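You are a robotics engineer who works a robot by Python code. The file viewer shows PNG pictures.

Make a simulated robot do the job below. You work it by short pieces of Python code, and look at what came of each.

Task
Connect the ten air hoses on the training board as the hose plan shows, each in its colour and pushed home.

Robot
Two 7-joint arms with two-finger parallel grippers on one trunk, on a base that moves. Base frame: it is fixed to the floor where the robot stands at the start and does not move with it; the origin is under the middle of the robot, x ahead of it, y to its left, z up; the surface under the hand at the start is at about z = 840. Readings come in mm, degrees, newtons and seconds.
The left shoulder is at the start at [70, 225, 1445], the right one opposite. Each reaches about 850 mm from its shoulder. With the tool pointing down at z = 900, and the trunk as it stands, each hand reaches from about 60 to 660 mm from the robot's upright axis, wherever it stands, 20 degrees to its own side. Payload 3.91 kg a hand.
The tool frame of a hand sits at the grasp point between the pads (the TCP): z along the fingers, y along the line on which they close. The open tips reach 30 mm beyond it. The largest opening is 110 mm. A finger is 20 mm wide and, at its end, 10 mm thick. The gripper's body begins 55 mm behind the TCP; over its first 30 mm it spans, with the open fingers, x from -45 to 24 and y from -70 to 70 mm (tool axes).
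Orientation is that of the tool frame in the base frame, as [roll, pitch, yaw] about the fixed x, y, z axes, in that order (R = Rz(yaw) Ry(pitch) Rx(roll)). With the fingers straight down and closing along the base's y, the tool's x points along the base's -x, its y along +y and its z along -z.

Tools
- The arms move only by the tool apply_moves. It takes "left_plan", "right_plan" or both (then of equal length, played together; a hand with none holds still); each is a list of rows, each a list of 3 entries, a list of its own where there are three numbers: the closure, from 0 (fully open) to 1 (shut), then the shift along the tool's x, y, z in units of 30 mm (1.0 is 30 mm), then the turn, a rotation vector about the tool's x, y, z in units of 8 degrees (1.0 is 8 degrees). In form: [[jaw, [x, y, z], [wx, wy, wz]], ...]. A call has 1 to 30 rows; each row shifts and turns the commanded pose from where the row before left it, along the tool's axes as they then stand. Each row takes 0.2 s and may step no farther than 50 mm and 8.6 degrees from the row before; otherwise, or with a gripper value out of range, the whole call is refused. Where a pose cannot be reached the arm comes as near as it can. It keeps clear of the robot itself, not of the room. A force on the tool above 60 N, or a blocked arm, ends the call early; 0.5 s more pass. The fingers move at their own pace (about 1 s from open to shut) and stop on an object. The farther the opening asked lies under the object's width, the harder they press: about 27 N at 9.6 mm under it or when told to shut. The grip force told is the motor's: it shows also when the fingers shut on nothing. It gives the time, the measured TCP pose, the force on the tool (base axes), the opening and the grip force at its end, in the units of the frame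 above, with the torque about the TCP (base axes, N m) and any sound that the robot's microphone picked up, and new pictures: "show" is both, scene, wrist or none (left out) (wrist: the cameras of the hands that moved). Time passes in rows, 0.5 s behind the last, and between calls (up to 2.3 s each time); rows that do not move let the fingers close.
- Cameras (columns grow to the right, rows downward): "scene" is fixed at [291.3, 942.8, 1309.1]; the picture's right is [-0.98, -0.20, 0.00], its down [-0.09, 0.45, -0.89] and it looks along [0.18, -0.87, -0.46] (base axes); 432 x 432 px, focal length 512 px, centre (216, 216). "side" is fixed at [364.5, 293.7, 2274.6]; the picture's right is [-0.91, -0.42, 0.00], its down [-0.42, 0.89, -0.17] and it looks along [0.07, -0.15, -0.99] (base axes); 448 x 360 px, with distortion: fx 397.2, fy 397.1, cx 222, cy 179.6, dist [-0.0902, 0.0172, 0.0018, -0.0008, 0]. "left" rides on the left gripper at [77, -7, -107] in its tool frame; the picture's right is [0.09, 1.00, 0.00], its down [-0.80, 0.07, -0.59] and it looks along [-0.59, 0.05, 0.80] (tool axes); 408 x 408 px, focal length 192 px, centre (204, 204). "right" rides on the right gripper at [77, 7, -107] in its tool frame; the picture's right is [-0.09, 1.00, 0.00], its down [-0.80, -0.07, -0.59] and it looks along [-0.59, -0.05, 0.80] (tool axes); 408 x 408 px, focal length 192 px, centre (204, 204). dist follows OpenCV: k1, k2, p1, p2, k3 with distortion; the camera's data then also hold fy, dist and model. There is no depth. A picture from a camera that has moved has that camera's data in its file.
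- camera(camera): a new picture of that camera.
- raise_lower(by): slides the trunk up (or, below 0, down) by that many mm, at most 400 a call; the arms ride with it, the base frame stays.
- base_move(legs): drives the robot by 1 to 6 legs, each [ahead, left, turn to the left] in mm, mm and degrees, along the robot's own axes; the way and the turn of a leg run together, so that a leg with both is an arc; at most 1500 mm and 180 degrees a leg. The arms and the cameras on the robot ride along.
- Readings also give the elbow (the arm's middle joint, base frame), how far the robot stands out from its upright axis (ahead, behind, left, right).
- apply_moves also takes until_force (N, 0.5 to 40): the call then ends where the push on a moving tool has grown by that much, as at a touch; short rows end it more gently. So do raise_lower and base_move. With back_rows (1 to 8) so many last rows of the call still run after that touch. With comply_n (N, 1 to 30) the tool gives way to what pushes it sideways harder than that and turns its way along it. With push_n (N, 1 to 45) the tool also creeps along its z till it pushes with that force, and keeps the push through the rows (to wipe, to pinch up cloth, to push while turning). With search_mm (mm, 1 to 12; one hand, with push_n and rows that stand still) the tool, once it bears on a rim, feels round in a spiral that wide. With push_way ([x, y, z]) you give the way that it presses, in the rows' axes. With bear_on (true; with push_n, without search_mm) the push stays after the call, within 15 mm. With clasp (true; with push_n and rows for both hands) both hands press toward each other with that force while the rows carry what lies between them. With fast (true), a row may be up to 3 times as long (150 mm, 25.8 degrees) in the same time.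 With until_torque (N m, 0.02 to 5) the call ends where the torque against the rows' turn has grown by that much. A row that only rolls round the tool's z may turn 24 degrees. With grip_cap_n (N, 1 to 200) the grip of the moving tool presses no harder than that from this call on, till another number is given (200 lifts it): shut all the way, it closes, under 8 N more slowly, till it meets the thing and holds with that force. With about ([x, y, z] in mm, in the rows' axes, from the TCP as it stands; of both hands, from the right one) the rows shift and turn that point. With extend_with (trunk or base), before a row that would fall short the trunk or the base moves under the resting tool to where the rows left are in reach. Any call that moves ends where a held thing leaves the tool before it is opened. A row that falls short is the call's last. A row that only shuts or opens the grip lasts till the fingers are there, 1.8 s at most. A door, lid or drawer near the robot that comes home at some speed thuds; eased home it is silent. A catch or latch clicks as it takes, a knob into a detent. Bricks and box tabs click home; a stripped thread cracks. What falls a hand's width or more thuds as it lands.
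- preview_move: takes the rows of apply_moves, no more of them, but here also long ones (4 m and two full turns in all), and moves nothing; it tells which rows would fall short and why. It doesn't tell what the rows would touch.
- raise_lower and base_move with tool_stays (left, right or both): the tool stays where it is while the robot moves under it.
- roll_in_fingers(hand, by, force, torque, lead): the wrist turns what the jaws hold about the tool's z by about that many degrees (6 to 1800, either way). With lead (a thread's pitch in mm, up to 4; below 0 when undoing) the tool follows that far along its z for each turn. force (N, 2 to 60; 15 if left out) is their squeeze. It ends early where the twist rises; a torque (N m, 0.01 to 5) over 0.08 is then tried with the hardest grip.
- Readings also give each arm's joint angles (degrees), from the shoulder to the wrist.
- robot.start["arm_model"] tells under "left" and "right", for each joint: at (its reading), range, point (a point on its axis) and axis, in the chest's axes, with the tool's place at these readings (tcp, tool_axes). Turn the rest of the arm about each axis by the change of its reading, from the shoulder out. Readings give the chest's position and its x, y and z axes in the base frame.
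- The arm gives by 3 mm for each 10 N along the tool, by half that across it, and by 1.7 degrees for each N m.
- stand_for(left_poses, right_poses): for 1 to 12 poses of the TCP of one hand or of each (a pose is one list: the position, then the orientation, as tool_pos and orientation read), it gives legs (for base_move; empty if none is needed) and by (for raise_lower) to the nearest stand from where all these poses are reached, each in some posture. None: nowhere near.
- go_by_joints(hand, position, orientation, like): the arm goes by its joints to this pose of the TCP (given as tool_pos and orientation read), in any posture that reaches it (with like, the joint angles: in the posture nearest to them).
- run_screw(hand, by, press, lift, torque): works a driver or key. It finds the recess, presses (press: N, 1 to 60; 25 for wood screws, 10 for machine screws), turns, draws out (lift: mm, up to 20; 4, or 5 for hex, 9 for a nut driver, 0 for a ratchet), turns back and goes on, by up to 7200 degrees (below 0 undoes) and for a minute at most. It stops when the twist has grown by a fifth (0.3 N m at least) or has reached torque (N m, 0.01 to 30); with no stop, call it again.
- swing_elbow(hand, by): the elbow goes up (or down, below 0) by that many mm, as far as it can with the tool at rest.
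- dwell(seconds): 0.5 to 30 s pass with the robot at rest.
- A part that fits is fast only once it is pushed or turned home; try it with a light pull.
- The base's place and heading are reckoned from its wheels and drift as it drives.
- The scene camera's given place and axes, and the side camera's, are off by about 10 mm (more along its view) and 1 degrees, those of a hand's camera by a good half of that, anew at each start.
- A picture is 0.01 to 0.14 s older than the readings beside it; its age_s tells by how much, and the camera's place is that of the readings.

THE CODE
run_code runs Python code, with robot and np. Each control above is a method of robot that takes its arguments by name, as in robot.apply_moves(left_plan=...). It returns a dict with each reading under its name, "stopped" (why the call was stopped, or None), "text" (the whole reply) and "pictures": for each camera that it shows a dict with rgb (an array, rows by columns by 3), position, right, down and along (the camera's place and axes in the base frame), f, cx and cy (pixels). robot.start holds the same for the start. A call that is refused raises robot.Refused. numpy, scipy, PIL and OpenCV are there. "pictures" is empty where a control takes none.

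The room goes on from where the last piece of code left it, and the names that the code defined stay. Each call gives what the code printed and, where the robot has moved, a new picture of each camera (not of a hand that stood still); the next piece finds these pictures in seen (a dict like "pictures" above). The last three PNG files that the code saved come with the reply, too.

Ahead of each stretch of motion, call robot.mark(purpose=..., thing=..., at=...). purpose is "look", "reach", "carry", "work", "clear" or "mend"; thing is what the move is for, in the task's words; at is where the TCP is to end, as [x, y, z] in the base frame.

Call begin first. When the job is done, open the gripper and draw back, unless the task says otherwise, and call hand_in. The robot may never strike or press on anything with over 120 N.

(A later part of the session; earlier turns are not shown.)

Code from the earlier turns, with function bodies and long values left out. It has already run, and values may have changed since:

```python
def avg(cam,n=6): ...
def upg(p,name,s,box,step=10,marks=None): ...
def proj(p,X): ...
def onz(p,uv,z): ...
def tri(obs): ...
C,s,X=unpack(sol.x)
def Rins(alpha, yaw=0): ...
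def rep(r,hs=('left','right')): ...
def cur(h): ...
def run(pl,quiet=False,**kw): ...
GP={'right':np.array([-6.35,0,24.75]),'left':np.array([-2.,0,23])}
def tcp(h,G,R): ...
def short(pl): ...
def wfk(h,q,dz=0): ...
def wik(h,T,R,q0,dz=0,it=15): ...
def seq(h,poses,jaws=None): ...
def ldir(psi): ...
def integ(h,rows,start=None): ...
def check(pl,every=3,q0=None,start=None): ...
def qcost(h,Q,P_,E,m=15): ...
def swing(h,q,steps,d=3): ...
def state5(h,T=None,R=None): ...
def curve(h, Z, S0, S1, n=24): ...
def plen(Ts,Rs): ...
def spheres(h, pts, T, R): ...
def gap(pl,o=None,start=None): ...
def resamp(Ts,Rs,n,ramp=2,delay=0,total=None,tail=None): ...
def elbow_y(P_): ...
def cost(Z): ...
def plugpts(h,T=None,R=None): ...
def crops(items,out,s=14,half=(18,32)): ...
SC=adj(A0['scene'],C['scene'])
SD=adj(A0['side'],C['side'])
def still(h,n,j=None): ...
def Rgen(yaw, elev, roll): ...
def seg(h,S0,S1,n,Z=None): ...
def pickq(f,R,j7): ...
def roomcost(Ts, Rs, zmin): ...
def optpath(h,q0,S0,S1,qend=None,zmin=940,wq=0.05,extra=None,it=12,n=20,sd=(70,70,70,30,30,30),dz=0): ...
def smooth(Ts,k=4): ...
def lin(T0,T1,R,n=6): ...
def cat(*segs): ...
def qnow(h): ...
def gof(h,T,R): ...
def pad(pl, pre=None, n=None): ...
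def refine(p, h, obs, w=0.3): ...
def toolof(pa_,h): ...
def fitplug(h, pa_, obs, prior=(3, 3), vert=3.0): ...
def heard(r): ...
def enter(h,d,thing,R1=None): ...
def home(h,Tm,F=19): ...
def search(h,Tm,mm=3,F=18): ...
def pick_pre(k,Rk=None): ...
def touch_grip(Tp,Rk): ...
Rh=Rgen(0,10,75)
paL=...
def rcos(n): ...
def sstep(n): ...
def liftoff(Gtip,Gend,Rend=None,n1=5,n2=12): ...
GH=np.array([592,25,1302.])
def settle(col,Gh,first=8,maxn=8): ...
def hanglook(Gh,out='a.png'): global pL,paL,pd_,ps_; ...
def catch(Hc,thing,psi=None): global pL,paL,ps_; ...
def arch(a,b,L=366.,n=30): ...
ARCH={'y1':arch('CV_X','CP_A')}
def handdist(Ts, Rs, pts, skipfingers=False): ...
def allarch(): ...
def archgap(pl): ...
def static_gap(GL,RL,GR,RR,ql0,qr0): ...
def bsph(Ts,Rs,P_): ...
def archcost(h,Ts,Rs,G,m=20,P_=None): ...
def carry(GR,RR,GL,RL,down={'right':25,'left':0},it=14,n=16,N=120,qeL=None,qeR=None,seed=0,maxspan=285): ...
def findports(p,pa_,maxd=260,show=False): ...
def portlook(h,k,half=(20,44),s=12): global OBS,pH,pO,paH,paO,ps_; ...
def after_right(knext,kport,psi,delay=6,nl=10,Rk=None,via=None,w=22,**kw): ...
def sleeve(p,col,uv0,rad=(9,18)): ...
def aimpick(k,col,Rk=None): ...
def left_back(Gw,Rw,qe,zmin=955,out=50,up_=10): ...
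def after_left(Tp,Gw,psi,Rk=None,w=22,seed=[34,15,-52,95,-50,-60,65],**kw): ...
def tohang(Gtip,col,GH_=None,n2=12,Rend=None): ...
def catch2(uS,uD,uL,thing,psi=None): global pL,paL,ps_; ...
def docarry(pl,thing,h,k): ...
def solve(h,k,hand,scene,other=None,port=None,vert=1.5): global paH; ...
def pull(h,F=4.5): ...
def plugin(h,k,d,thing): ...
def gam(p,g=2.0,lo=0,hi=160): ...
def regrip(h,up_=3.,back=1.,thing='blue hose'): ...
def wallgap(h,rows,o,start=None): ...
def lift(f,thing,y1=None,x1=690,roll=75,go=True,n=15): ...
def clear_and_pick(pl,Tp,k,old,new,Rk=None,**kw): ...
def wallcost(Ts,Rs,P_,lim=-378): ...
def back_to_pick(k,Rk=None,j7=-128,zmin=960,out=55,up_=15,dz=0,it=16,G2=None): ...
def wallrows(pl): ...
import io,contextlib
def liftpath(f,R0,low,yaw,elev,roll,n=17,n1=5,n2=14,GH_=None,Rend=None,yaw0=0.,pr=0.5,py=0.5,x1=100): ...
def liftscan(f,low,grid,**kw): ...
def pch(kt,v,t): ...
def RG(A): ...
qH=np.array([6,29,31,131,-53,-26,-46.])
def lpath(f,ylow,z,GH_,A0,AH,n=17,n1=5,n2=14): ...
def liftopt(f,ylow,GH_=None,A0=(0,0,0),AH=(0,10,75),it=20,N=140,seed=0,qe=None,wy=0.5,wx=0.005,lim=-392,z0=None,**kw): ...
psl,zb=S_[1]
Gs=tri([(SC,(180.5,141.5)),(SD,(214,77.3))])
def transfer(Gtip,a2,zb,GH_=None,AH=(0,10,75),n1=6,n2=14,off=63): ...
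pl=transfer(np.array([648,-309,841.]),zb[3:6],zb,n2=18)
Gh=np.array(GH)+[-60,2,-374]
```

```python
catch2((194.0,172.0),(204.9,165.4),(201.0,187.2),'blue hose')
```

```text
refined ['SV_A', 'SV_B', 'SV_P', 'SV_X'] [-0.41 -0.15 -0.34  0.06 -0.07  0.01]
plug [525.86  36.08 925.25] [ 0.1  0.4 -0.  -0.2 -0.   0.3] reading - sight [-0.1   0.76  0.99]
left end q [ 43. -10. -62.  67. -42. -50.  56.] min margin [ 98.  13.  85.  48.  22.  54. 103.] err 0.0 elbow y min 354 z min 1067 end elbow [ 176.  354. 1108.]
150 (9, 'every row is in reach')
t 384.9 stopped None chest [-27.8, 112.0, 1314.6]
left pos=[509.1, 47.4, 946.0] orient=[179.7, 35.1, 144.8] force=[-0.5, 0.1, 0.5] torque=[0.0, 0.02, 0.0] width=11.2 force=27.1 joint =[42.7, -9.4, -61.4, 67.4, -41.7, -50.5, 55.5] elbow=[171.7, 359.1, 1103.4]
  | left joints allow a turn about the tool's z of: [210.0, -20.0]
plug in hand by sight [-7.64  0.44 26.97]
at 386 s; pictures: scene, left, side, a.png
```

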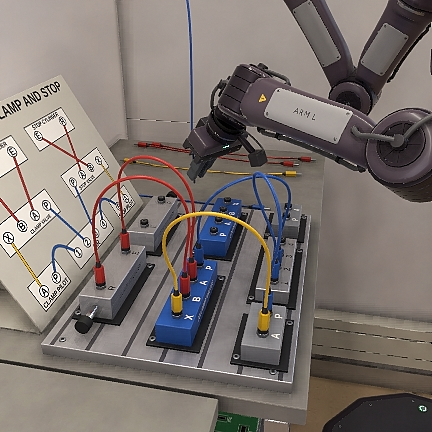

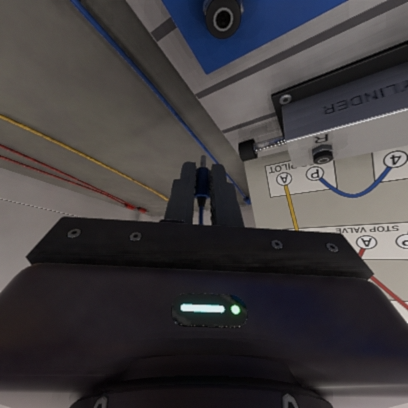

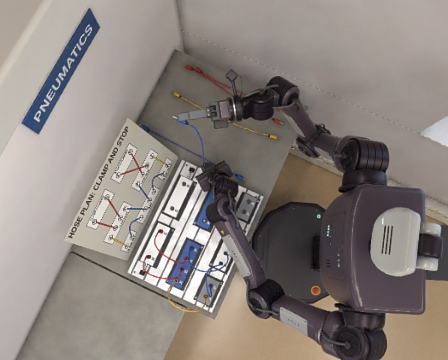

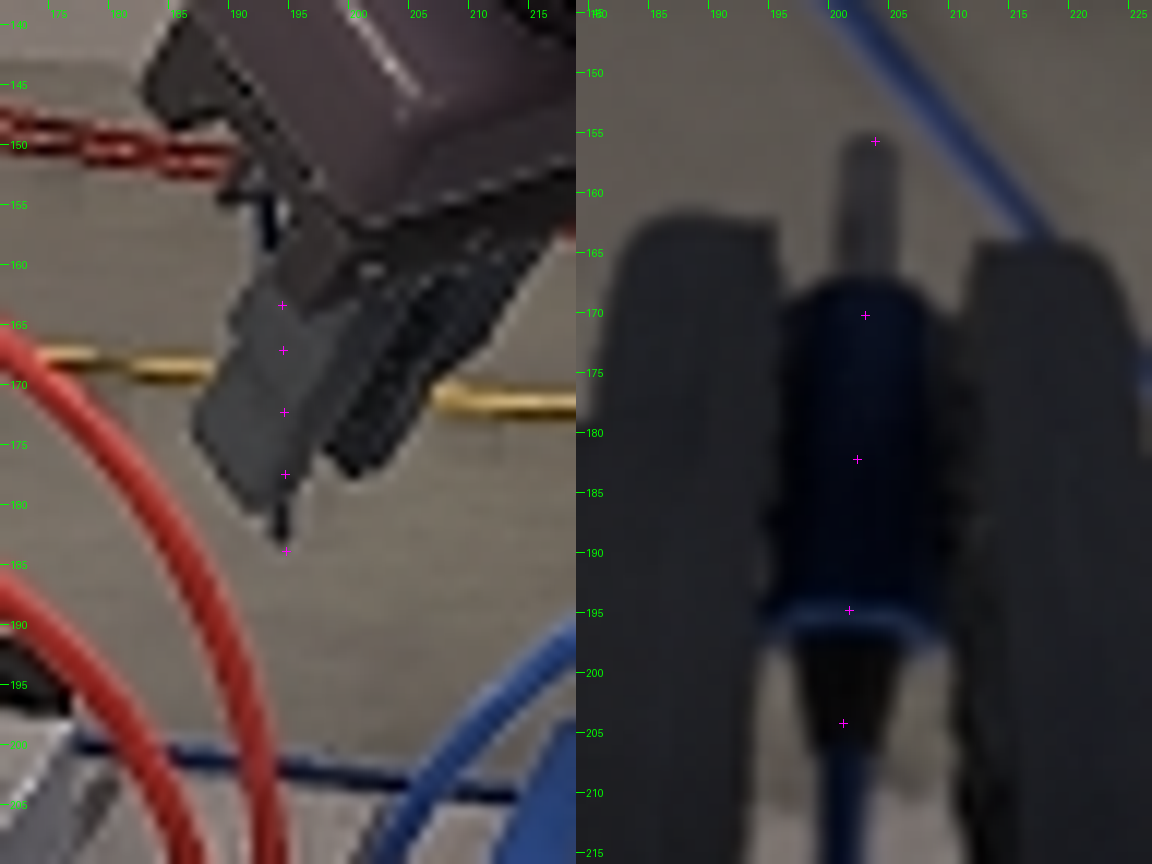

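```python
qr0=[30,16,-31,91,-75,-42,48]
for psr in (60,70,80):
  for G,psi in [((305,235,972.),10),((305,235,972.),25),((315,240,965.),15),((300,230,972.),0)]:
    print(psr,G,psi,static_gap(np.array(G),Rins(35,psi),X['SV_P']+[0,0,25],Rins(35,psr),[3,23,-41,133,-60,-90,96],qr0))
```

```text
60 (305, 235, 972.0) 10 (50, 27, 74, array([  7.,  20., -48., 130., -59., -95., 101.]), array([ 11.,  28., -24., 111., -62., -50.,  59.]))
60 (305, 235, 972.0) 25 (46, 31, 74, array([   9.,   15.,  -53.,  126.,  -53., -107.,  110.]), array([ 11.,  28., -24., 111., -62., -50.,  59.]))
60 (315, 240, 965.0) 15 (45, 20, 74, array([ 10.,  19., -50., 127., -57., -97., 105.]), array([ 11.,  28., -24., 111., -62., -50.,  59.]))
60 (300, 230, 972.0) 0 (56, 31, 74, array([  6.,  22., -45., 132., -62., -87.,  95.]), array([ 11.,  28., -24., 111., -62., -50.,  59.]))
70 (305, 235, 972.0) 10 (60, 27, 87, array([  7.,  20., -48., 130., -59., -95., 101.]), array([ 14.,  28., -22., 107., -68., -43.,  54.]))
70 (305, 235, 972.0) 25 (55, 31, 87, array([   9.,   15.,  -53.,  126.,  -53., -107.,  110.]), array([ 14.,  28., -22., 107., -68., -43.,  54.]))
70 (315, 240, 965.0) 15 (55, 20, 87, array([ 10.,  19., -50., 127., -57., -97., 105.]), array([ 14.,  28., -22., 107., -68., -43.,  54.]))
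70 (300, 230, 972.0) 0 (65, 31, 87, array([  6.,  22., -45., 132., -62., -87.,  95.]), array([ 14.,  28., -22., 107., -68., -43.,  54.]))
80 (305, 235, 972.0) 10 (70, 27, 95, array([  7.,  20., -48., 130., -59., -95., 101.]), array([ 17.,  29., -22., 103., -74., -36.,  48.]))
80 (305, 235, 972.0) 25 (66, 31, 95, array([   9.,   15.,  -53.,  126.,  -53., -107.,  110.]), array([ 17.,  29., -22., 103., -74., -36.,  48.]))
80 (315, 240, 965.0) 15 (66, 20, 95, array([ 10.,  19., -50., 127., -57., -97., 105.]), array([ 17.,  29., -22., 103., -74., -36.,  48.]))
80 (300, 230, 972.0) 0 (75, 31, 95, array([  6.,  22., -45., 132., -62., -87.,  95.]), array([ 17.,  29., -22., 103., -74., -36.,  48.]))
at 386 s; pictures: none, as the robot has not moved
```

```python
pl=carry(X['SV_P']+[0,0,44],Rins(35,75),np.array([305,232,970.]),Rins(35,8),it=18,N=150)
```

```text
cost 368.0 [-135. -114.   35.   -4.   -5.   47.  177.  265.  122.   17.   -3.   26.  -41.   49.  113.  -11.  -16.    1.  -42. -117.   32.    4.   -3.  -20.]
right [[570, 23, 1293], [524, 56, 1254], [531, 159, 1203], [543, 242, 1141], [518, 262, 1060], [457, 220, 976]]
left [[511, 49, 942], [452, 87, 987], [392, 106, 1003], [350, 127, 995], [322, 168, 981], [306, 225, 971]]
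right end q [ 15.  27. -19. 108. -77. -41.  55.] min margin [ 76.  45. 107.  12.   0.  74. 110.] err 0.0 elbow y min -210 z min 1049 end elbow [ 239. -168. 1058.]
left end q [ 16.  30. -63. 132. -30. -92.  87.] min margin [82. 15. 81. 12. 42. 22. 85.] err 0.0 elbow y min 361 z min 1050 end elbow [  -9.  501. 1060.]
hose span (of 325) [322, 289, 242, 215, 227, 247, 239, 193, 151, 147]
gap [153, 157, 164, 168, 157, 144, 137, 135, 136, 136, 139, 139, 137, 129, 116, 93, 77, 72, 72]
right to arches [365, 360, 352, 335, 309, 275, 237, 197, 160, 125, 95, 70, 54, 49, 63, 74, 86, 92, 92] tip 50
left to arches [126, 115, 103, 94, 91, 86, 82, 78, 76, 74, 72, 69, 63, 55, 49, 42, 34, 30, 29] tip 56
(19, 'every row is in reach')
at 389 s; pictures: scene, side
```

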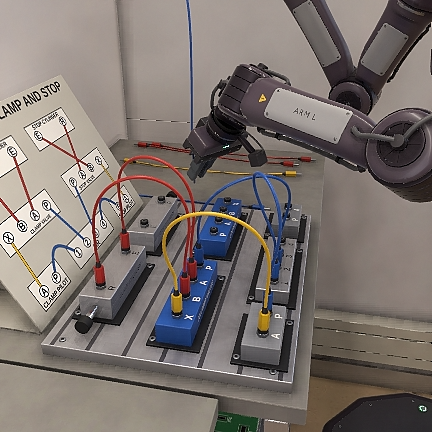

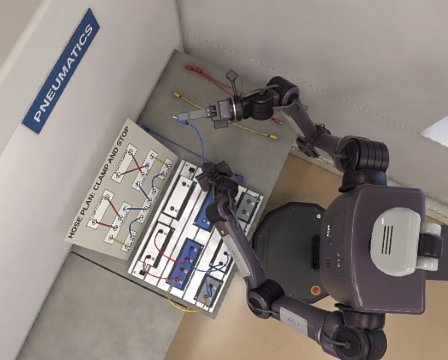

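```python
res=[]
for psr,seed in((65,0),(65,1),(55,0)):
    print('---',psr,seed);res.append(carry(X['SV_P']+[0,0,44],Rins(35,psr),np.array([300,232,970.]),Rins(35,5),it=18,N=150,seed=seed))
```

```text
--- 65 0
cost 331.0 [ -35. -107.   30.  -21.    0.   37.  221.  163.   74.   14.   -3.   32.  -12.  -48.   95.   -8.  -26.    8.   25.  -61.   75.   11.    0.  -23.]
right [[581, 23, 1291], [571, 52, 1241], [587, 134, 1179], [582, 203, 1113], [533, 230, 1040], [460, 216, 975]]
left [[514, 39, 942], [467, 57, 989], [421, 91, 1012], [379, 134, 1009], [338, 184, 992], [305, 227, 973]]
right end q [ 10.  22. -15. 111. -75. -51.  58.] min margin [ 76.  44. 112.  13.   0.  64. 105.] err 0.0 elbow y min -216 z min 1041 end elbow [ 210. -154. 1041.]
left end q [ 16.  32. -63. 134. -28. -89.  83.] min margin [80. 15. 75. 10. 44. 25. 89.] err 0.0 elbow y min 360 z min 1037 end elbow [ -16.  509. 1064.]
hose span (of 325) [322, 286, 235, 212, 215, 220, 210, 180, 156, 151]
gap [153, 157, 162, 166, 158, 148, 142, 137, 134, 131, 130, 128, 124, 117, 105, 88, 78, 72, 68]
right to arches [365, 361, 352, 334, 309, 277, 243, 208, 175, 143, 115, 92, 79, 77, 85, 82, 79, 79, 79] tip 81
left to arches [129, 125, 123, 125, 126, 121, 112, 102, 89, 78, 65, 54, 48, 42, 39, 35, 32, 32, 32] tip 58
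(19, 'every row is in reach')
--- 65 1
cost 300.0 [-205. -134.   74.  -10.  -17.   34.  327.  143.   85.   25.    5.   49.  -84. -106.  107.  -12.   -8.    6.   29.   -3.  -26.   -5.   16.    1.]
right [[555, 18, 1295], [517, 43, 1256], [558, 113, 1202], [593, 182, 1136], [569, 220, 1060], [481, 218, 988], [448, 212, 945]]
left [[500, 32, 945], [432, 44, 981], [396, 87, 980], [370, 141, 968], [342, 190, 962], [310, 224, 967], [300, 232, 970]]
right end q [ 10.  22. -16. 111. -75. -51.  58.] min margin [ 73.  44. 103.   7.   0.  64. 105.] err 0.0 elbow y min -212 z min 1042 end elbow [ 210. -154. 1042.]
left end q [ 11.  27. -54. 133. -47. -91.  94.] min margin [72. 15. 84. 11. 35. 24. 78.] err 0.0 elbow y min 358 z min 1020 end elbow [ -25.  482. 1048.]
hose span (of 325) [321, 284, 248, 239, 247, 256, 248, 216, 170, 150]
gap [149, 144, 139, 135, 136, 137, 140, 147, 157, 165, 171, 173, 168, 156, 138, 115, 93, 80, 72, 68]
right to arches [366, 364, 358, 343, 321, 294, 264, 233, 203, 174, 146, 120, 98, 84, 81, 90, 86, 82, 79, 79] tip 83
left to arches [130, 131, 135, 141, 137, 126, 114, 100, 85, 70, 56, 42, 29, 18, 20, 33, 31, 32, 32, 32] tip 58
(20, 'every row is in reach')
--- 55 0
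cost 194.0 [ 56. -13.  43.  14.   3.  -5.  97. -69. -36.  18. -20.  20. -32.  11. 107. -11. -19.  21. -63.  11.  21.  11.  10.   2.]
right [[590, 31, 1292], [592, 54, 1239], [579, 84, 1149], [538, 128, 1054], [483, 180, 993], [448, 212, 956]]
left [[512, 46, 941], [454, 87, 983], [384, 137, 997], [330, 184, 985], [306, 217, 973], [300, 232, 970]]
right end q [ -4.  -6.   1. 115. -63. -74.  28.] min margin [ 62.   3. 114.  11.  11.  33. 124.] err 0.0 elbow y min -161 z min 1014 end elbow [  98.  -48. 1015.]
left end q [ 16.  32. -62. 134. -29. -89.  84.] min margin [79. 15. 80. 10. 43. 20. 88.] err 0.0 elbow y min 360 z min 1037 end elbow [ -16.  508. 1063.]
hose span (of 325) [323, 292, 250, 224, 213, 202, 183, 161, 150]
gap [149, 147, 144, 145, 136, 125, 120, 118, 118, 116, 111, 103, 93, 83, 74, 71, 66, 60]
right to arches [363, 355, 342, 323, 302, 280, 255, 231, 208, 187, 171, 160, 137, 113, 90, 77, 67, 66] tip 103
left to arches [127, 121, 116, 115, 107, 94, 78, 65, 57, 51, 46, 45, 44, 38, 35, 33, 32, 32] tip 58
(18, 'every row is in reach')
at 397 s; pictures: scene, side
```

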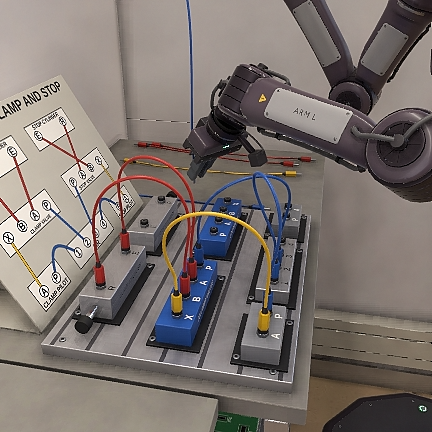

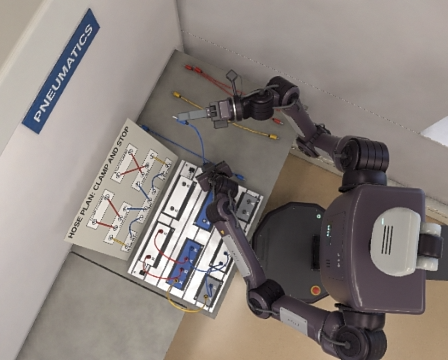

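```python
pl=res[0];r=docarry(pl,'blue hose','right','SV_P')
```

```text
t 402.0 stopped None chest [-27.6, 113.5, 1314.4]
right pos=[439.3, 191.9, 963.1] orient=[-179.9, 35.3, -114.9] force=[-0.1, -0.4, 0.2] torque=[0.05, 0.01, 0.03] width=12.4 force=26.3 joint =[18.6, 36.4, -30.5, 112.9, -65.1, -41.3, 66.9] elbow=[257.8, -202.8, 1086.8]
left pos=[279.5, 230.9, 989.6] orient=[179.8, 34.7, -175.2] force=[-0.3, -0.8, 0.9] torque=[-0.06, 0.01, 0.02] width=11.1 force=26.9 joint =[14.8, 31.2, -61.5, 133.4, -28.2, -89.8, 81.6] elbow=[-18.6, 508.0, 1061.3]
  | left joints allow a turn about the tool's z of: [280.0, -150.0]
  | right joints allow a turn about the tool's z of: [120.0, -260.0]
A3 0.65 [342.5 111.1] [2.3 2.1] | A4 0.73 [350.1  72.1] [2.6 2.8] | SV_A 0.84 [172.5 118. ] [2.1 1.2] | SV_B 0.83 [128.2  73.3] [2.6 1.8] | SV_P 0.67 [199.8 145.4] [1.9 0.9] | 
refined [-1.06 -0.96 -0.01  0.06 -0.07 -0.25] {'A3': [-0.3, -0.1], 'A4': [-0.1, -0.5], 'SV_A': [-0.0, 0.2], 'SV_B': [0.2, -0.0], 'SV_P': [-0.3, 0.4]}
scene tip,centre,back,boot,port [[213.7, 218.0], [213.8, 204.5], [213.8, 197.9], [213.9, 193.5], [213.7, 228.5]]
right tip,centre,back,boot,port [[199.0, 163.5], [200.4, 190.0], [201.1, 203.7], [201.7, 213.2], [199.5, 145.7]]
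left tip,centre,back,boot,port [[178.1, 191.2], [176.7, 205.9], [176.0, 213.2], [175.5, 218.2], [180.3, 180.6]]
at 402 s; pictures: scene, right, left, side, a.png
```

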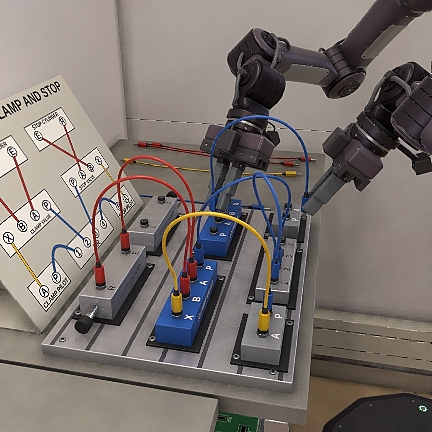

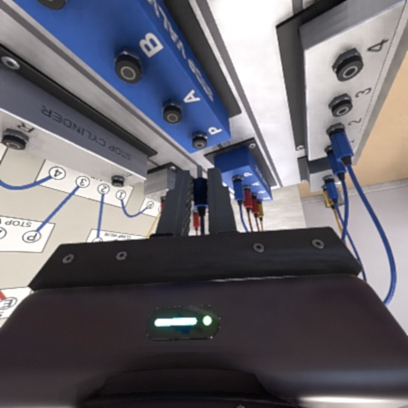

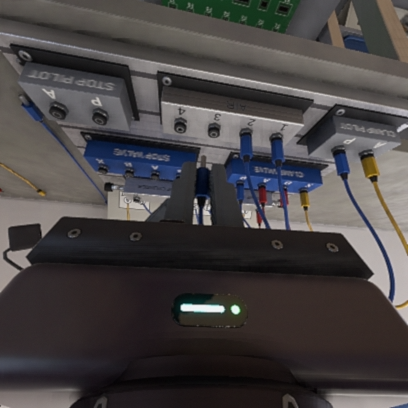

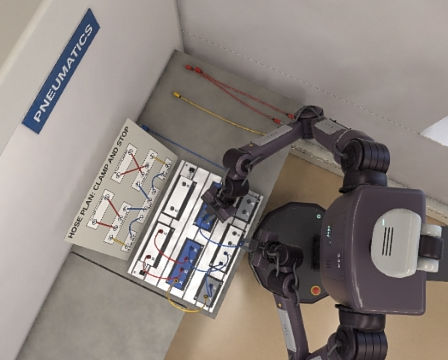

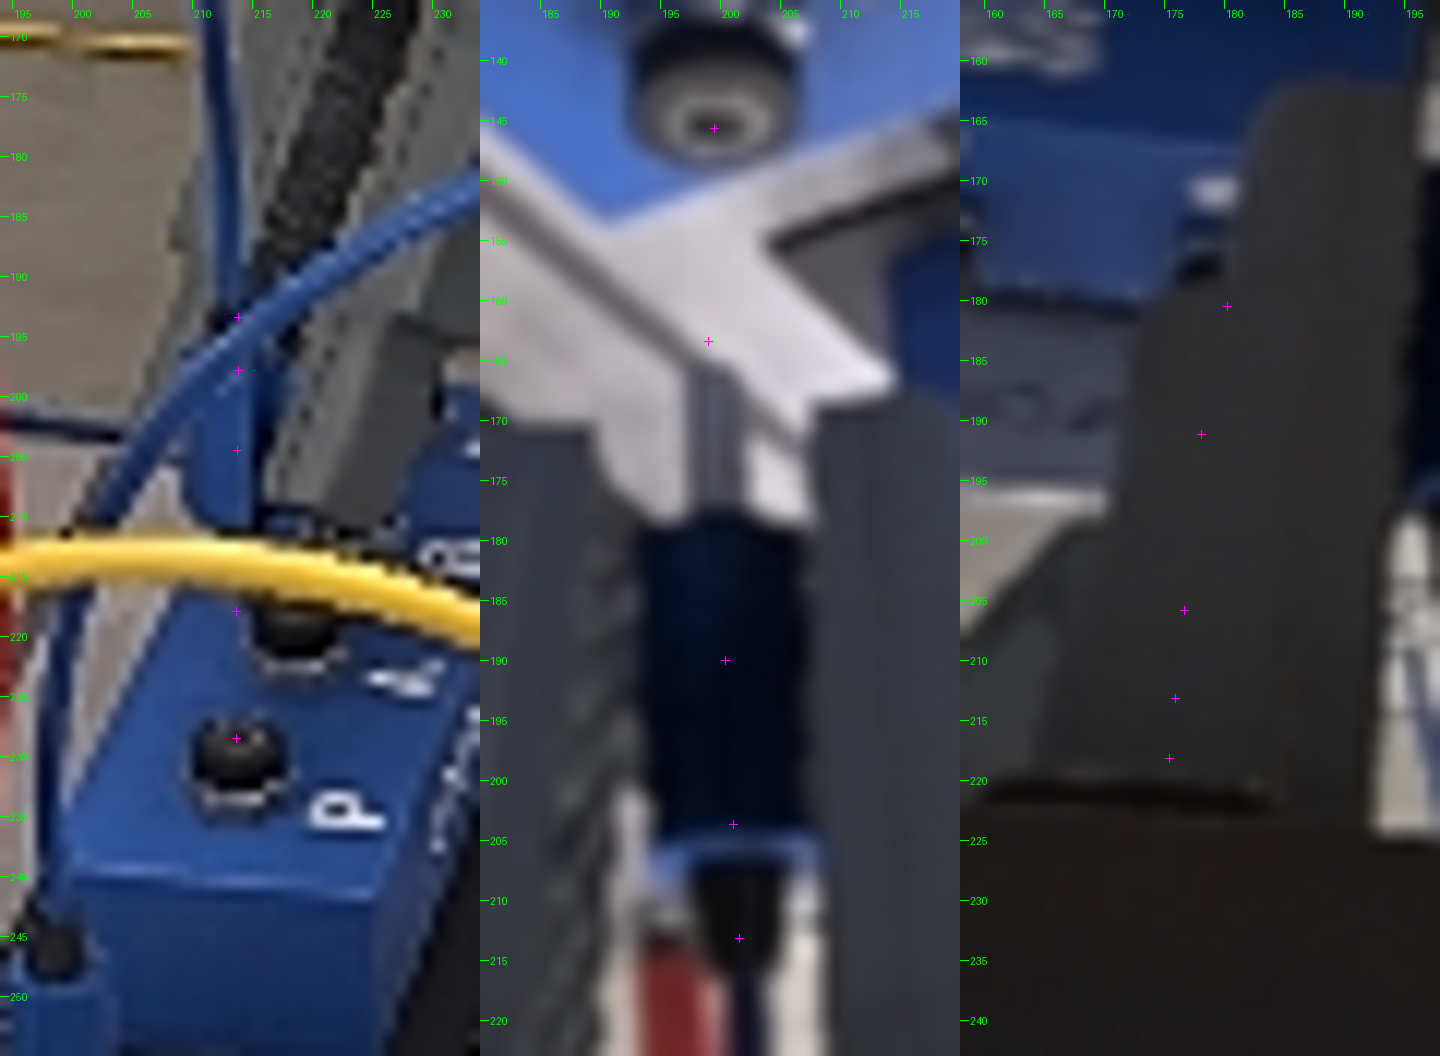

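```python
d=solve('right','SV_P',[(199.5,167.2),(201.3,208.0)],[None,(212.7,197.3)])
```

```text
plug in hand [-11.39  25.93  -0.45  -0.06   0.  ] res [-0.2 -0.3  0.4  0.1  0.  -0.1]
to mouth [ -1.73  -1.07 -21.29] axis [ 0.01  0.01 -1.  ] tool by sight - reading [-0.07 -0.66 -1.55]
at 402 s; pictures: none, as the robot has not moved
```

```python
d=d+np.array([0.3,0.5,0]);ok=plugin('right','SV_P',d,'blue hose')
```

```text
enter: depth 7.5 force [1.0, 0.4, -2.0] [] stopped in row 10 
press: depth 13.8 force [-1.8, -2.0, 0.3] ['heard: snap'] stopped in row 6 (
pull: rose 0.3 force [2.6, 0.1, -1.9] [] stopped in row 4 (
OK ['heard: snap']
at 407 s; pictures: scene, right, side, a.png
```

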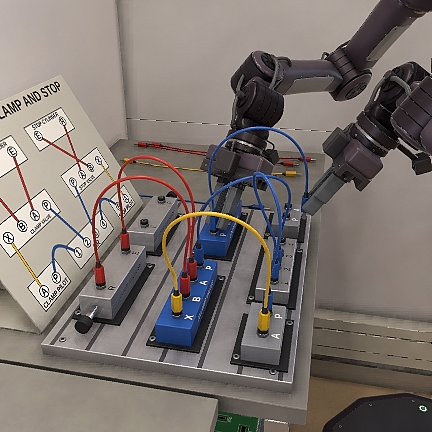

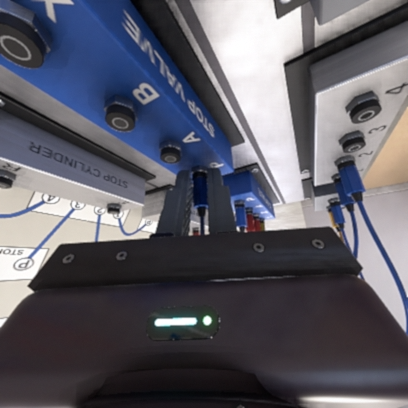

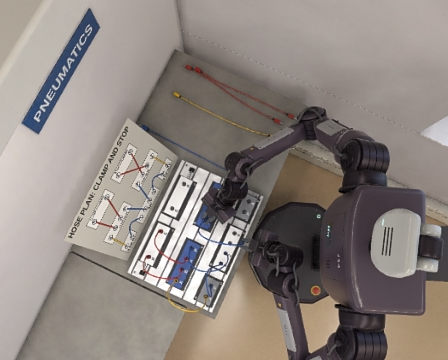

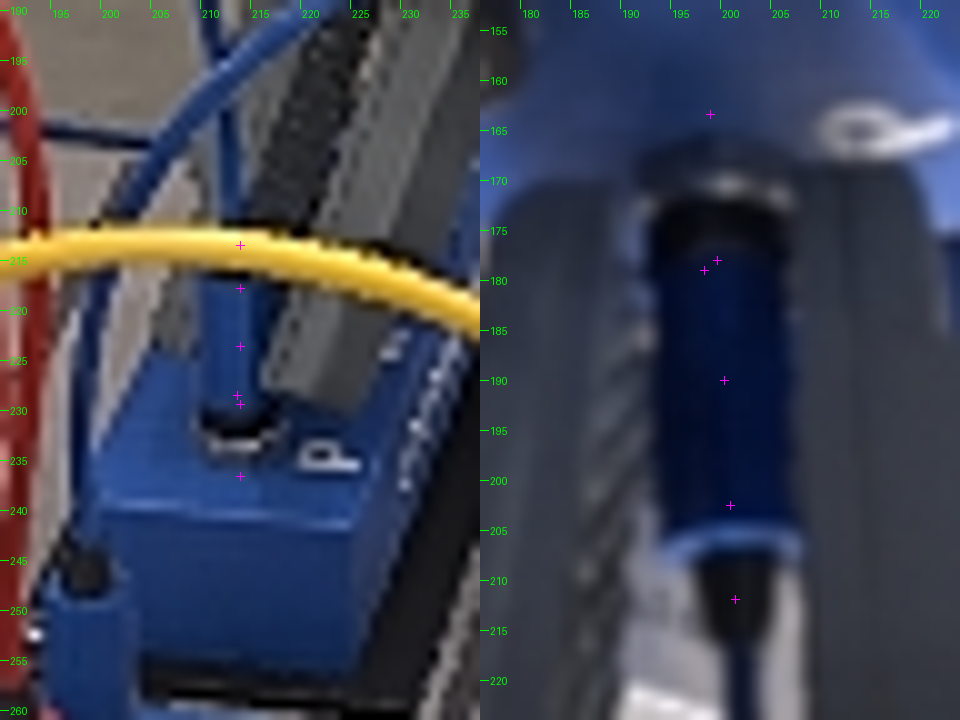

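```python
pd_=avg('side',5);upg(pd_,'a.png',20,(178,58,228,92),step=5)
ps_=avg('scene',5);upg(ps_,'b.png',20,(128,134,178,156),step=5)
```

```text
at 407 s; pictures: a.png, b.png
```

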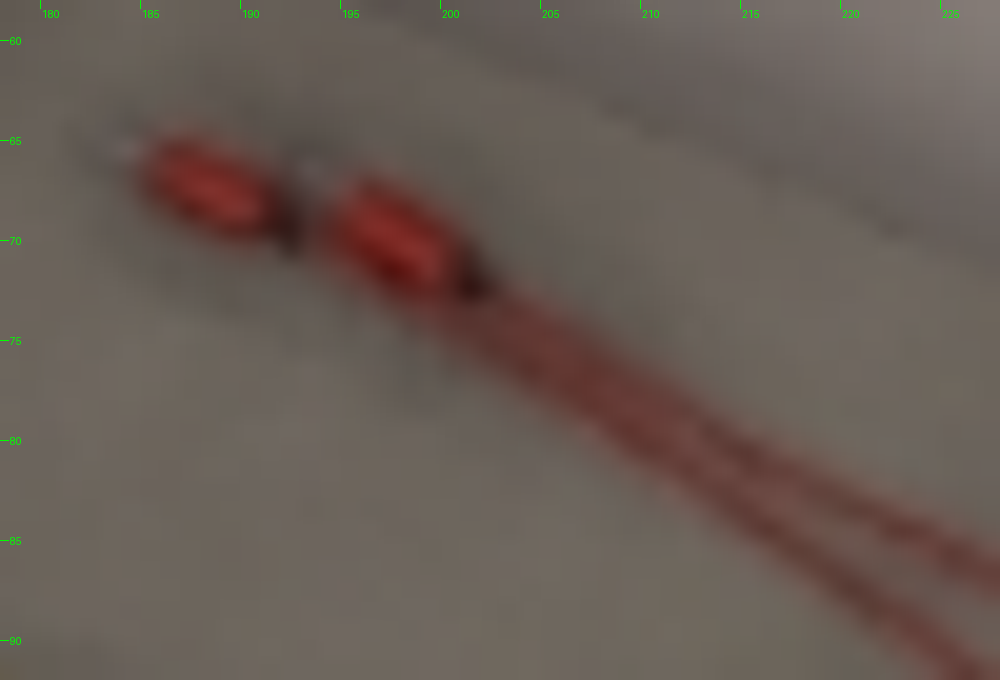

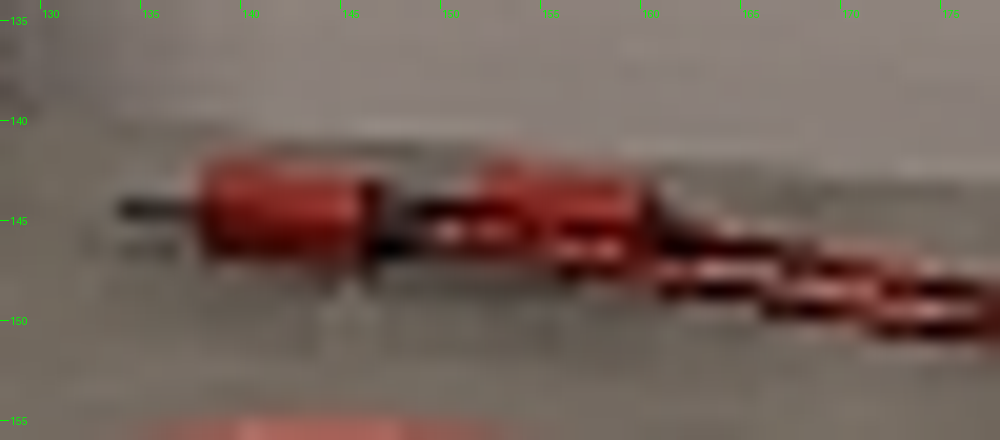

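```python
for k,uv,uS in(('f7',(188.4,67.6),(142.2,144.5)),('f8',(197.6,69.8),(156.2,144.3))):
    a=onz(SD,uv,846.8);b_=tri([(SD,uv),(SC,uS)]);X[k]=np.r_[(a[:2]+b_[:2])/2,846.8];print(k,a.round(1),b_.round(1))
print([onz(SD,u,846.).round(1) for u in((192.5,69.7),(183.5,65.2),(201.7,72.2),(192.8,66))])
Rk=Rgen(-4,0,0)
def tryright(k,port,psi,Rk,w,opts=(([-30,10,60.],45,-128),([-35,25,70.],50,-124),([-40,10,75.],45,-128)),**kw):
    best=None
    for G2,out,j7 in opts:
        buf=io.StringIO()
        with contextlib.redirect_stdout(buf):
            pl_,ok=after_right(k,port,psi,Rk=Rk,w=w,G2=np.array(G2),out=out,j7=j7,**kw);wallrows(pl_)
        n=len(pl_['right_plan']);print(G2,n,ok)
        if ok and (best is None or n<best[0]): best=(n,pl_,buf.getvalue())
        if ok and n<=30: break
    print(best[2]);return best[1]
pl=tryright('f7','A3',27,Rk,20,delay=6,via=[328,240,958])
```

```text
f7 [ 758.5 -307.8  846.8] [ 758.5 -307.2  848. ]
f8 [ 721.8 -314.3  846.8] [ 721.  -313.2  849.3]
[array([ 740.3, -306.7,  846. ]), array([ 780.7, -309.4,  846. ]), array([ 703.1, -312. ,  846. ]), array([ 746. , -321.5,  846. ])]
[-30, 10, 60.0] 34 True
[-35, 25, 70.0] 33 True
[-40, 10, 75.0] 35 True
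cost 215.0 [ 147. -123.  170.    9.  -40.  114.  135.   88.  -23.   31.  -69.   78.] want [  -1.   50.    6.   73.  -18.  -22. -123.]
[[444, 206, 925], [458, 163, 979], [495, 122, 999], [536, 80, 1014], [579, 39, 1022], [625, -3, 1021], [673, -48, 1004], [718, -110, 964], [732, -178, 931], [729, -242, 918], [739, -300, 891]]
right end q [   9.   50.   -3.   58.  -16.  -13. -126.] min margin [ 63.  59. 109.  26.  11.  68.  46.] err 0.0 elbow y min -293 z min 1080 end elbow [ 233. -274. 1126.]
left end q [ 25.  24. -71. 119. -23. -98. 101.] min margin [81. 46. 76. 11. 56. 14. 71.] err 0.0 elbow y min 483 z min 1057 end elbow [  39.  489. 1062.]
hose span (of 325) [160, 147, 169, 197, 227, 259, 295, 337, 380, 424, 471, 518, 555, 583, 609, 634, 671]
gap [55, 59, 67, 81, 96, 116, 135, 154, 172, 190, 209, 229, 240, 244, 250, 254, 254, 253, 252, 250, 247, 245, 243, 242, 242, 244, 245, 247, 249, 251, 251, 246, 243] wall -366.0
right to arches [82, 85, 96, 119, 139, 158, 175, 183, 191, 201, 211, 223, 236, 249, 264, 279, 295, 312, 330, 349, 371, 395, 420, 444, 462, 470, 478, 487, 497, 506, 515, 537, 546] tip 106
left to arches [31, 31, 31, 31, 31, 31, 30, 27, 25, 22, 21, 19, 18, 17, 16, 15, 15, 15, 15, 15, 15, 15, 15, 15, 15, 15, 15, 15, 15, 15, 15, 15, 15] tip 38
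(33, 'every row is in reach')
right end q [   9.   50.   -3.   58.  -16.  -13. -126.] min margin [ 63.  59. 109.  26.  11.  68.  46.] err 0.0 elbow y min -293 z min 1080 end elbow [ 233. -274. 1126.]
left end q [ 25.  24. -71. 119. -23. -98. 101.] min margin [81. 46. 76. 11. 56. 14. 71.] err 0.0 elbow y min 483 z min 1057 end elbow [  39.  489. 1062.]
hose span (of 325) [160, 147, 169, 197, 227, 259, 295, 337, 380, 424, 471, 518, 555, 583, 609, 634, 671]
wall (arm, hand) [(-358, -262), (-366, -278), (-368, -289), (-364, -300), (-359, -312), (-353, -323), (-354, -342), (-354, -349), (-351, -368), (-355, -376)]
at 407 s; pictures: scene, side
```

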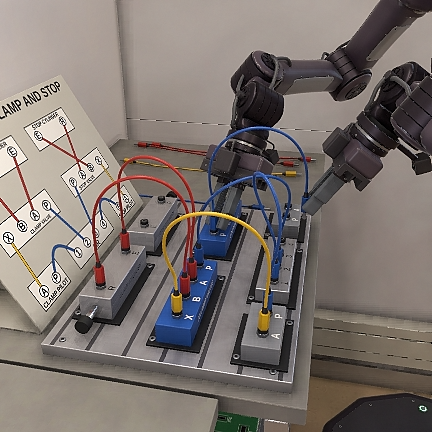

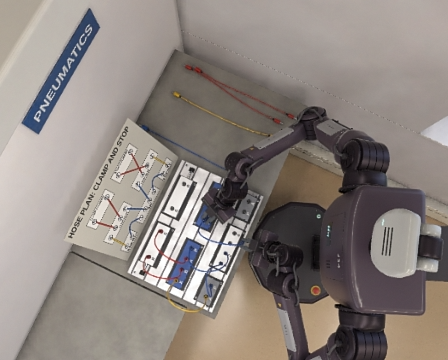

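```python
def docarry(pl,thing,h,k):
    n=len(pl[h+'_plan'])
    if n>30:
        m=max(3,n-30);p1={a:v[:m] for a,v in pl.items()};pl={a:v[m:] for a,v in pl.items()}
        robot.mark(purpose='clear',thing=thing,at=list(integ('right',p1['right_plan'])[-1][0]));r=run(p1,quiet=True)
        if r['stopped']: rep(r,['right','left']);return r
    robot.mark(purpose='carry',thing=thing,at=list(integ(h,pl[h+'_plan'])[-1][0]));r=run(pl);portlook(h,k);return r
r=docarry(pl,'blue hose','left','A3')
```

```text
t 416.3 stopped None chest [-27.4, 112.6, 1315.0]
right pos=[731.5, -305.5, 896.7] orient=[-179.6, -55.0, -4.0] force=[-0.4, -0.4, -0.1] torque=[-0.03, 0.04, -0.01] width=19.5 force=0.0 joint =[10.0, 53.3, -10.5, 57.5, -14.0, -11.2, -119.5] elbow=[239.5, -280.0, 1140.1]
left pos=[317.0, 233.3, 954.7] orient=[179.8, 35.0, -153.1] force=[0.1, 0.4, 0.4] torque=[-0.01, 0.01, -0.01] width=11.1 force=26.9 joint =[24.9, 24.0, -70.5, 119.6, -22.1, -98.3, 100.2] elbow=[37.2, 493.3, 1061.2]
  | left joints allow a turn about the tool's z of: [80.0, -130.0]
  | right joints allow a turn about the tool's z of: [360.0, -90.0]
A3 0.69 [208.4 138.9] [1.  2.4] | A4 0.82 [168.3 121.8] [1.8 3.2] | SP_P 0.8 [33.2 69.9] [3.6 4.1] | 
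refined [-0.74 -1.22 -0.84  0.18 -0.08 -0.03] {'A3': [0.1, -0.0], 'A4': [-0.3, -0.4], 'SP_P': [-0.1, 0.1]}
scene tip,centre,back,boot,port [[278.9, 239.5], [279.8, 225.6], [280.2, 218.8], [280.5, 214.2], [279.3, 249.9]]
left tip,centre,back,boot,port [[203.9, 155.8], [202.5, 182.3], [201.7, 196.0], [201.2, 205.5], [208.5, 138.9]]
at 416 s; pictures: scene, right, left, side, a.png
```

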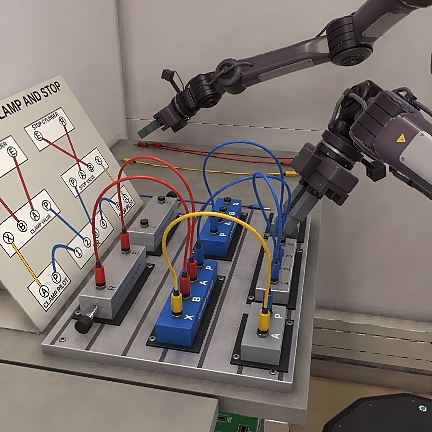

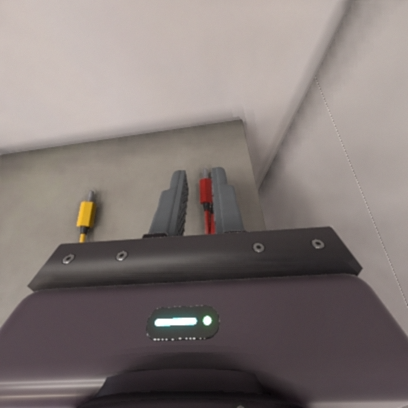

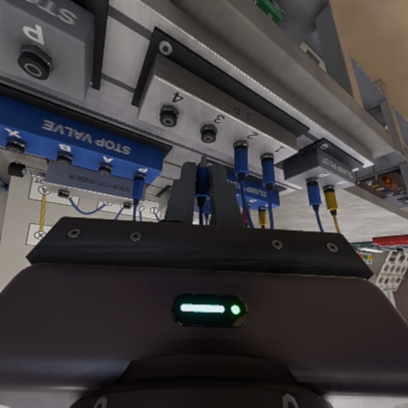

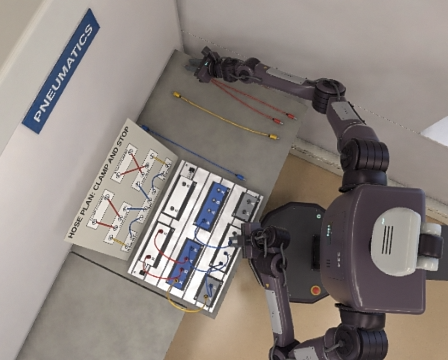

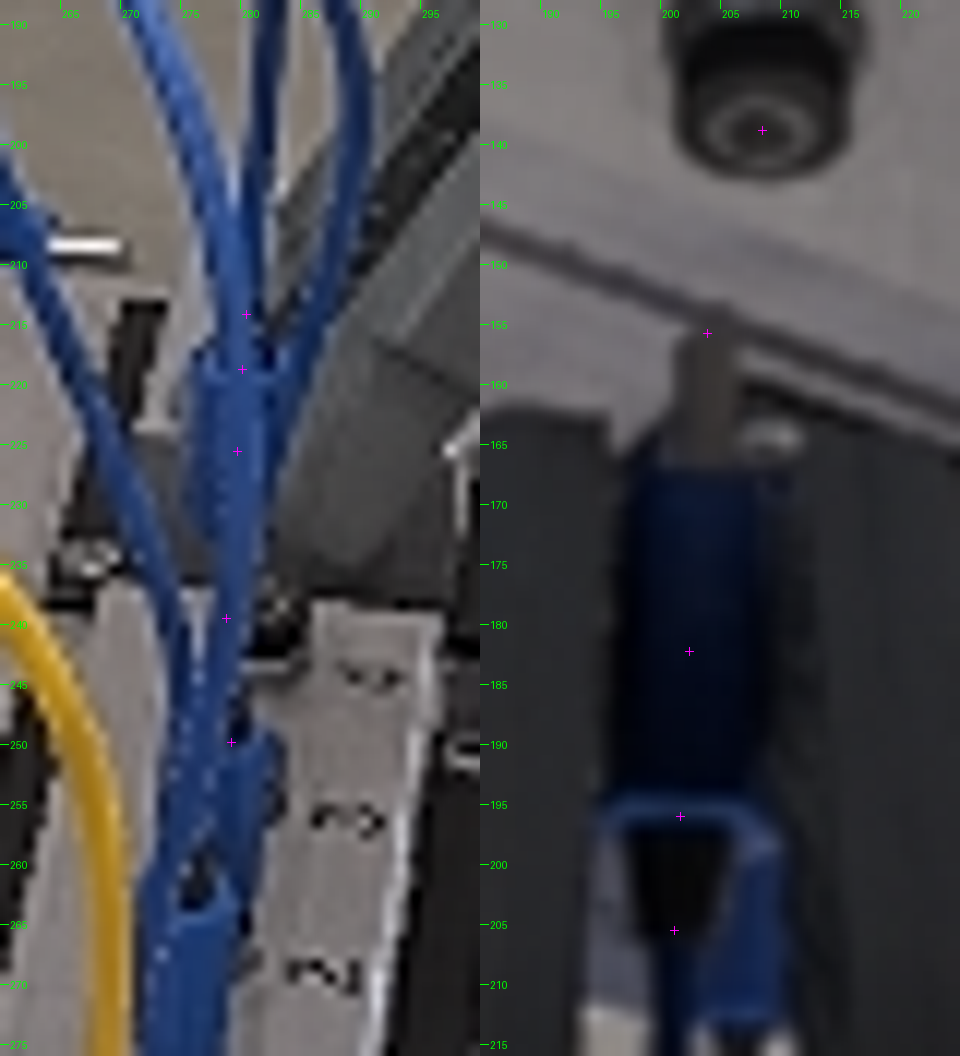

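```python
d=solve('left','A3',[(203.8,156.5),(201.6,197.8)],[None,(279.7,218.7)],vert=2)
if np.hypot(d[0],d[1])<5.5: ok=plugin('left','A3',d,'blue hose')
```

```text
plug in hand [-6.93 26.99 -0.22  0.01 -0.  ] res [ 0.1 -0.1  0.  -0.1 -0.1 -0.3]
to mouth [ -2.82   2.25 -17.8 ] axis [ 0.  0. -1.] tool by sight - reading [ 1.17 -0.07 -1.39]
enter: depth 8.4 force [-0.1, -1.0, -1.0] [] stopped in row 9 (
press: depth 14.9 force [0.7, -0.4, 2.4] ['heard: snap'] stopped in row 6 (
pull: rose 0.3 force [1.9, -1.6, -2.1] [] stopped in row 4 (
OK ['heard: snap']
at 422 s; pictures: scene, left, side, a.png
```

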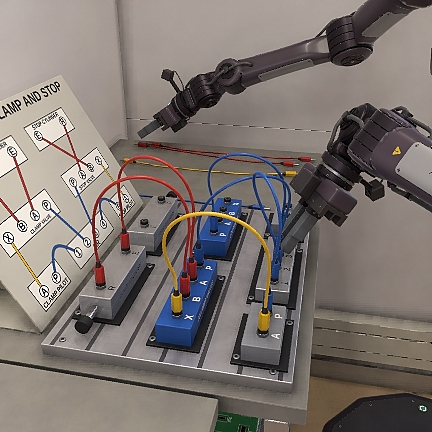

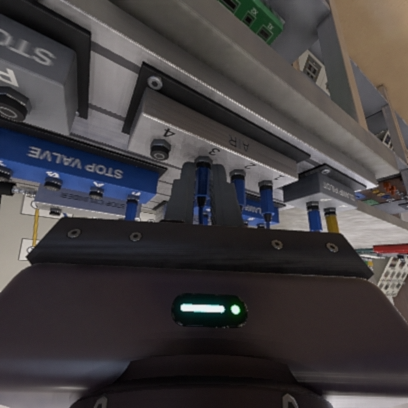

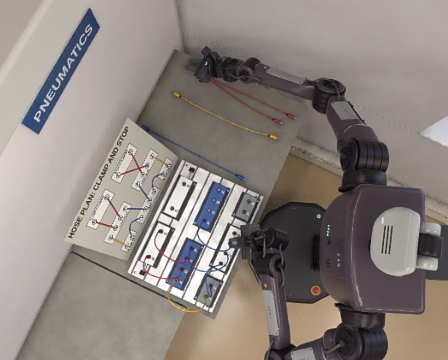

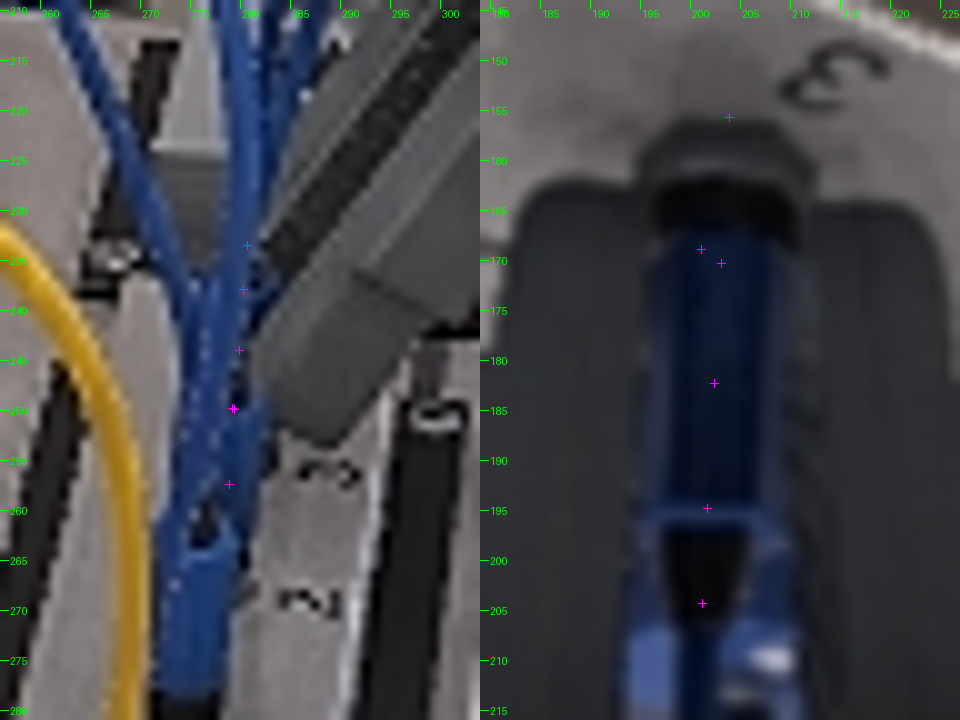

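```python
ARCH['b3']=arch('SV_P','A3')
A_all=np.vstack([allarch(),arch('SC_E','SV_B'),arch('SC_R','SV_A')]);A_9=np.vstack([A_all,arch('SP_P','A4')])
for Gc in([526,36,925],[500,-20,925],[470,-20,925],[470,-50,925],[500,-50,925],[440,-50,925],[480,0,1000],[480,20,1080]):
  for psi in(-35,-20,-50):
    Gc=np.array(Gc,float);R=Rins(35,psi);T=tcp('left',Gc,R);q,e=wik('left',T,R,[42,-9,-61,67,-42,-50,55]);Gw_=Gc-ldir(psi)*100+[0,0,40];Tw=tcp('left',Gw_,R)
    GR=Gc+[64,-6,376];TR=tcp('right',GR,Rh);qr,e2=wik('right',TR,Rh,qH)
    a=spheres('left',wfk('left',q)[2],T,R);b_=spheres('right',wfk('right',qr)[2],TR,Rh);g=(np.linalg.norm(a[0][:,None]-b_[0][None],axis=2)-a[1][:,None]-b_[1][None]).min()
    print(Gc,psi,q.round(),round(float(e),1),'arch',round(handdist(T,R,A_all)),round(handdist(T,R,A_9)),'wait',round(handdist(Tw,R,allarch())),round(handdist(Tw,R,A_all)),round(handdist(Tw,R,A_9)),'R',qr.round(),'gap',round(g))
```

```text
[526.  36. 925.] -35 [ 43. -10. -61.  67. -42. -50.  55.] 0.0 arch -3 -3 wait 24 -4 -4 R [  7.  29.  29. 132. -52. -28. -46.] gap 148
[526.  36. 925.] -20 [ 41. -11. -65.  69. -31. -60.  62.] 0.0 arch 6 6 wait 68 26 3 R [  7.  29.  29. 132. -52. -28. -46.] gap 138
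[526.  36. 925.] -50 [ 46. -10. -58.  60. -51. -39.  46.] 0.0 arch -19 -19 wait -3 -11 -11 R [  7.  29.  29. 132. -52. -28. -46.] gap 157
[500. -20. 925.] -35 [ 41. -15. -66.  66. -37. -53.  56.] 0.0 arch 41 36 wait 84 28 5 R [ -0.  30.  44. 134. -60. -18. -41.] gap 148
[500. -20. 925.] -20 [ 40. -17. -70.  66. -26. -62.  64.] 0.0 arch 56 56 wait 129 65 24 R [ -0.  30.  44. 134. -60. -18. -41.] gap 138
[500. -20. 925.] -50 [ 44. -15. -62.  61. -48. -43.  48.] 0.0 arch 21 21 wait 39 -5 -5 R [ -0.  30.  44. 134. -60. -18. -41.] gap 157
[470. -20. 925.] -35 [ 38. -12. -67.  73. -38. -57.  59.] 0.0 arch 45 19 wait 93 52 3 R [ -4.  28.  49. 140. -63. -16. -38.] gap 148
[470. -20. 925.] -20 [ 38. -14. -73.  73. -27. -66.  66.] 0.0 arch 61 58 wait 138 88 15 R [ -4.  28.  49. 140. -63. -16. -38.] gap 138
[470. -20. 925.] -50 [ 41. -11. -63.  69. -49. -47.  51.] 0.0 arch 33 15 wait 44 16 -4 R [ -4.  28.  49. 140. -63. -16. -38.] gap 157
[470. -50. 925.] -35 [ 39. -16. -70.  68. -35. -56.  58.] 0.0 arch 73 48 wait 121 68 20 R [ -5.  28.  55. 138. -65. -10. -38.] gap 148
[470. -50. 925.] -20 [ 38. -19. -75.  68. -24. -65.  66.] 0.0 arch 89 86 wait 167 105 45 R [ -5.  28.  55. 138. -65. -10. -38.] gap 138
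[470. -50. 925.] -50 [ 42. -16. -65.  65. -46. -47.  50.] 0.0 arch 59 37 wait 72 28 4 R [ -5.  28.  55. 138. -65. -10. -38.] gap 157
[500. -50. 925.] -35 [ 42. -20. -68.  60. -34. -53.  56.] 0.0 arch 71 58 wait 113 48 23 R [ -2.  31.  50. 132. -63. -12. -41.] gap 148
[500. -50. 925.] -20 [ 41. -22. -72.  60. -24. -61.  63.] 0.0 arch 86 86 wait 157 87 49 R [ -2.  31.  50. 132. -63. -12. -41.] gap 138
[500. -50. 925.] -50 [ 45. -20. -64.  56. -45. -43.  47.] 0.0 arch 48 48 wait 66 5 -6 R [ -2.  31.  50. 132. -63. -12. -41.] gap 157
[440. -50. 925.] -35 [ 36. -13. -72.  75. -35. -60.  61.] 0.0 arch 81 55 wait 129 91 12 R [ -9.  26.  61. 144. -68.  -7. -35.] gap 148
[440. -50. 925.] -20 [ 36. -16. -77.  74. -24. -69.  68.] 0.0 arch 99 82 wait 173 128 54 R [ -9.  26.  61. 144. -68.  -7. -35.] gap 138
[440. -50. 925.] -50 [ 38. -13. -67.  72. -46. -50.  53.] 0.0 arch 65 19 wait 84 53 4 R [ -9.  26.  61. 144. -68.  -7. -35.] gap 157
[ 480.    0. 1000.] -35 [ 39. -15. -54.  78. -56. -65.  65.] 0.0 arch 39 27 wait 76 66 42 R [ 14.  43.  41. 137. -70. -22. -20.] gap 148
[ 480.    0. 1000.] -20 [ 37. -16. -60.  80. -43. -75.  70.] 0.0 arch 49 49 wait 115 93 37 R [ 14.  43.  41. 137. -70. -22. -20.] gap 138
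[ 480.    0. 1000.] -50 [ 43. -14. -52.  74. -65. -54.  58.] 0.0 arch 40 27 wait 39 35 15 R [ 14.  43.  41. 137. -70. -22. -20.] gap 157
[ 480.   20. 1080.] -35 [ 42. -23. -40.  79. -84. -74.  81.] 2.1 arch 69 68 wait 111 90 90 R [ 38.  59.  24. 131. -73. -22.  -3.] gap 149
[ 480.   20. 1080.] -20 [ 30. -23. -46.  88. -41. -90.  54.] 0.0 arch 84 81 wait 135 113 93 R [ 38.  59.  24. 131. -73. -22.  -3.] gap 138
[ 480.   20. 1080.] -50 [ 53. -15. -47.  76. -84. -50.  77.] 0.0 arch 60 60 wait 98 69 69 R [ 38.  59.  24. 131. -73. -22.  -3.] gap 157
at 422 s; pictures: none, as the robot has not moved
```

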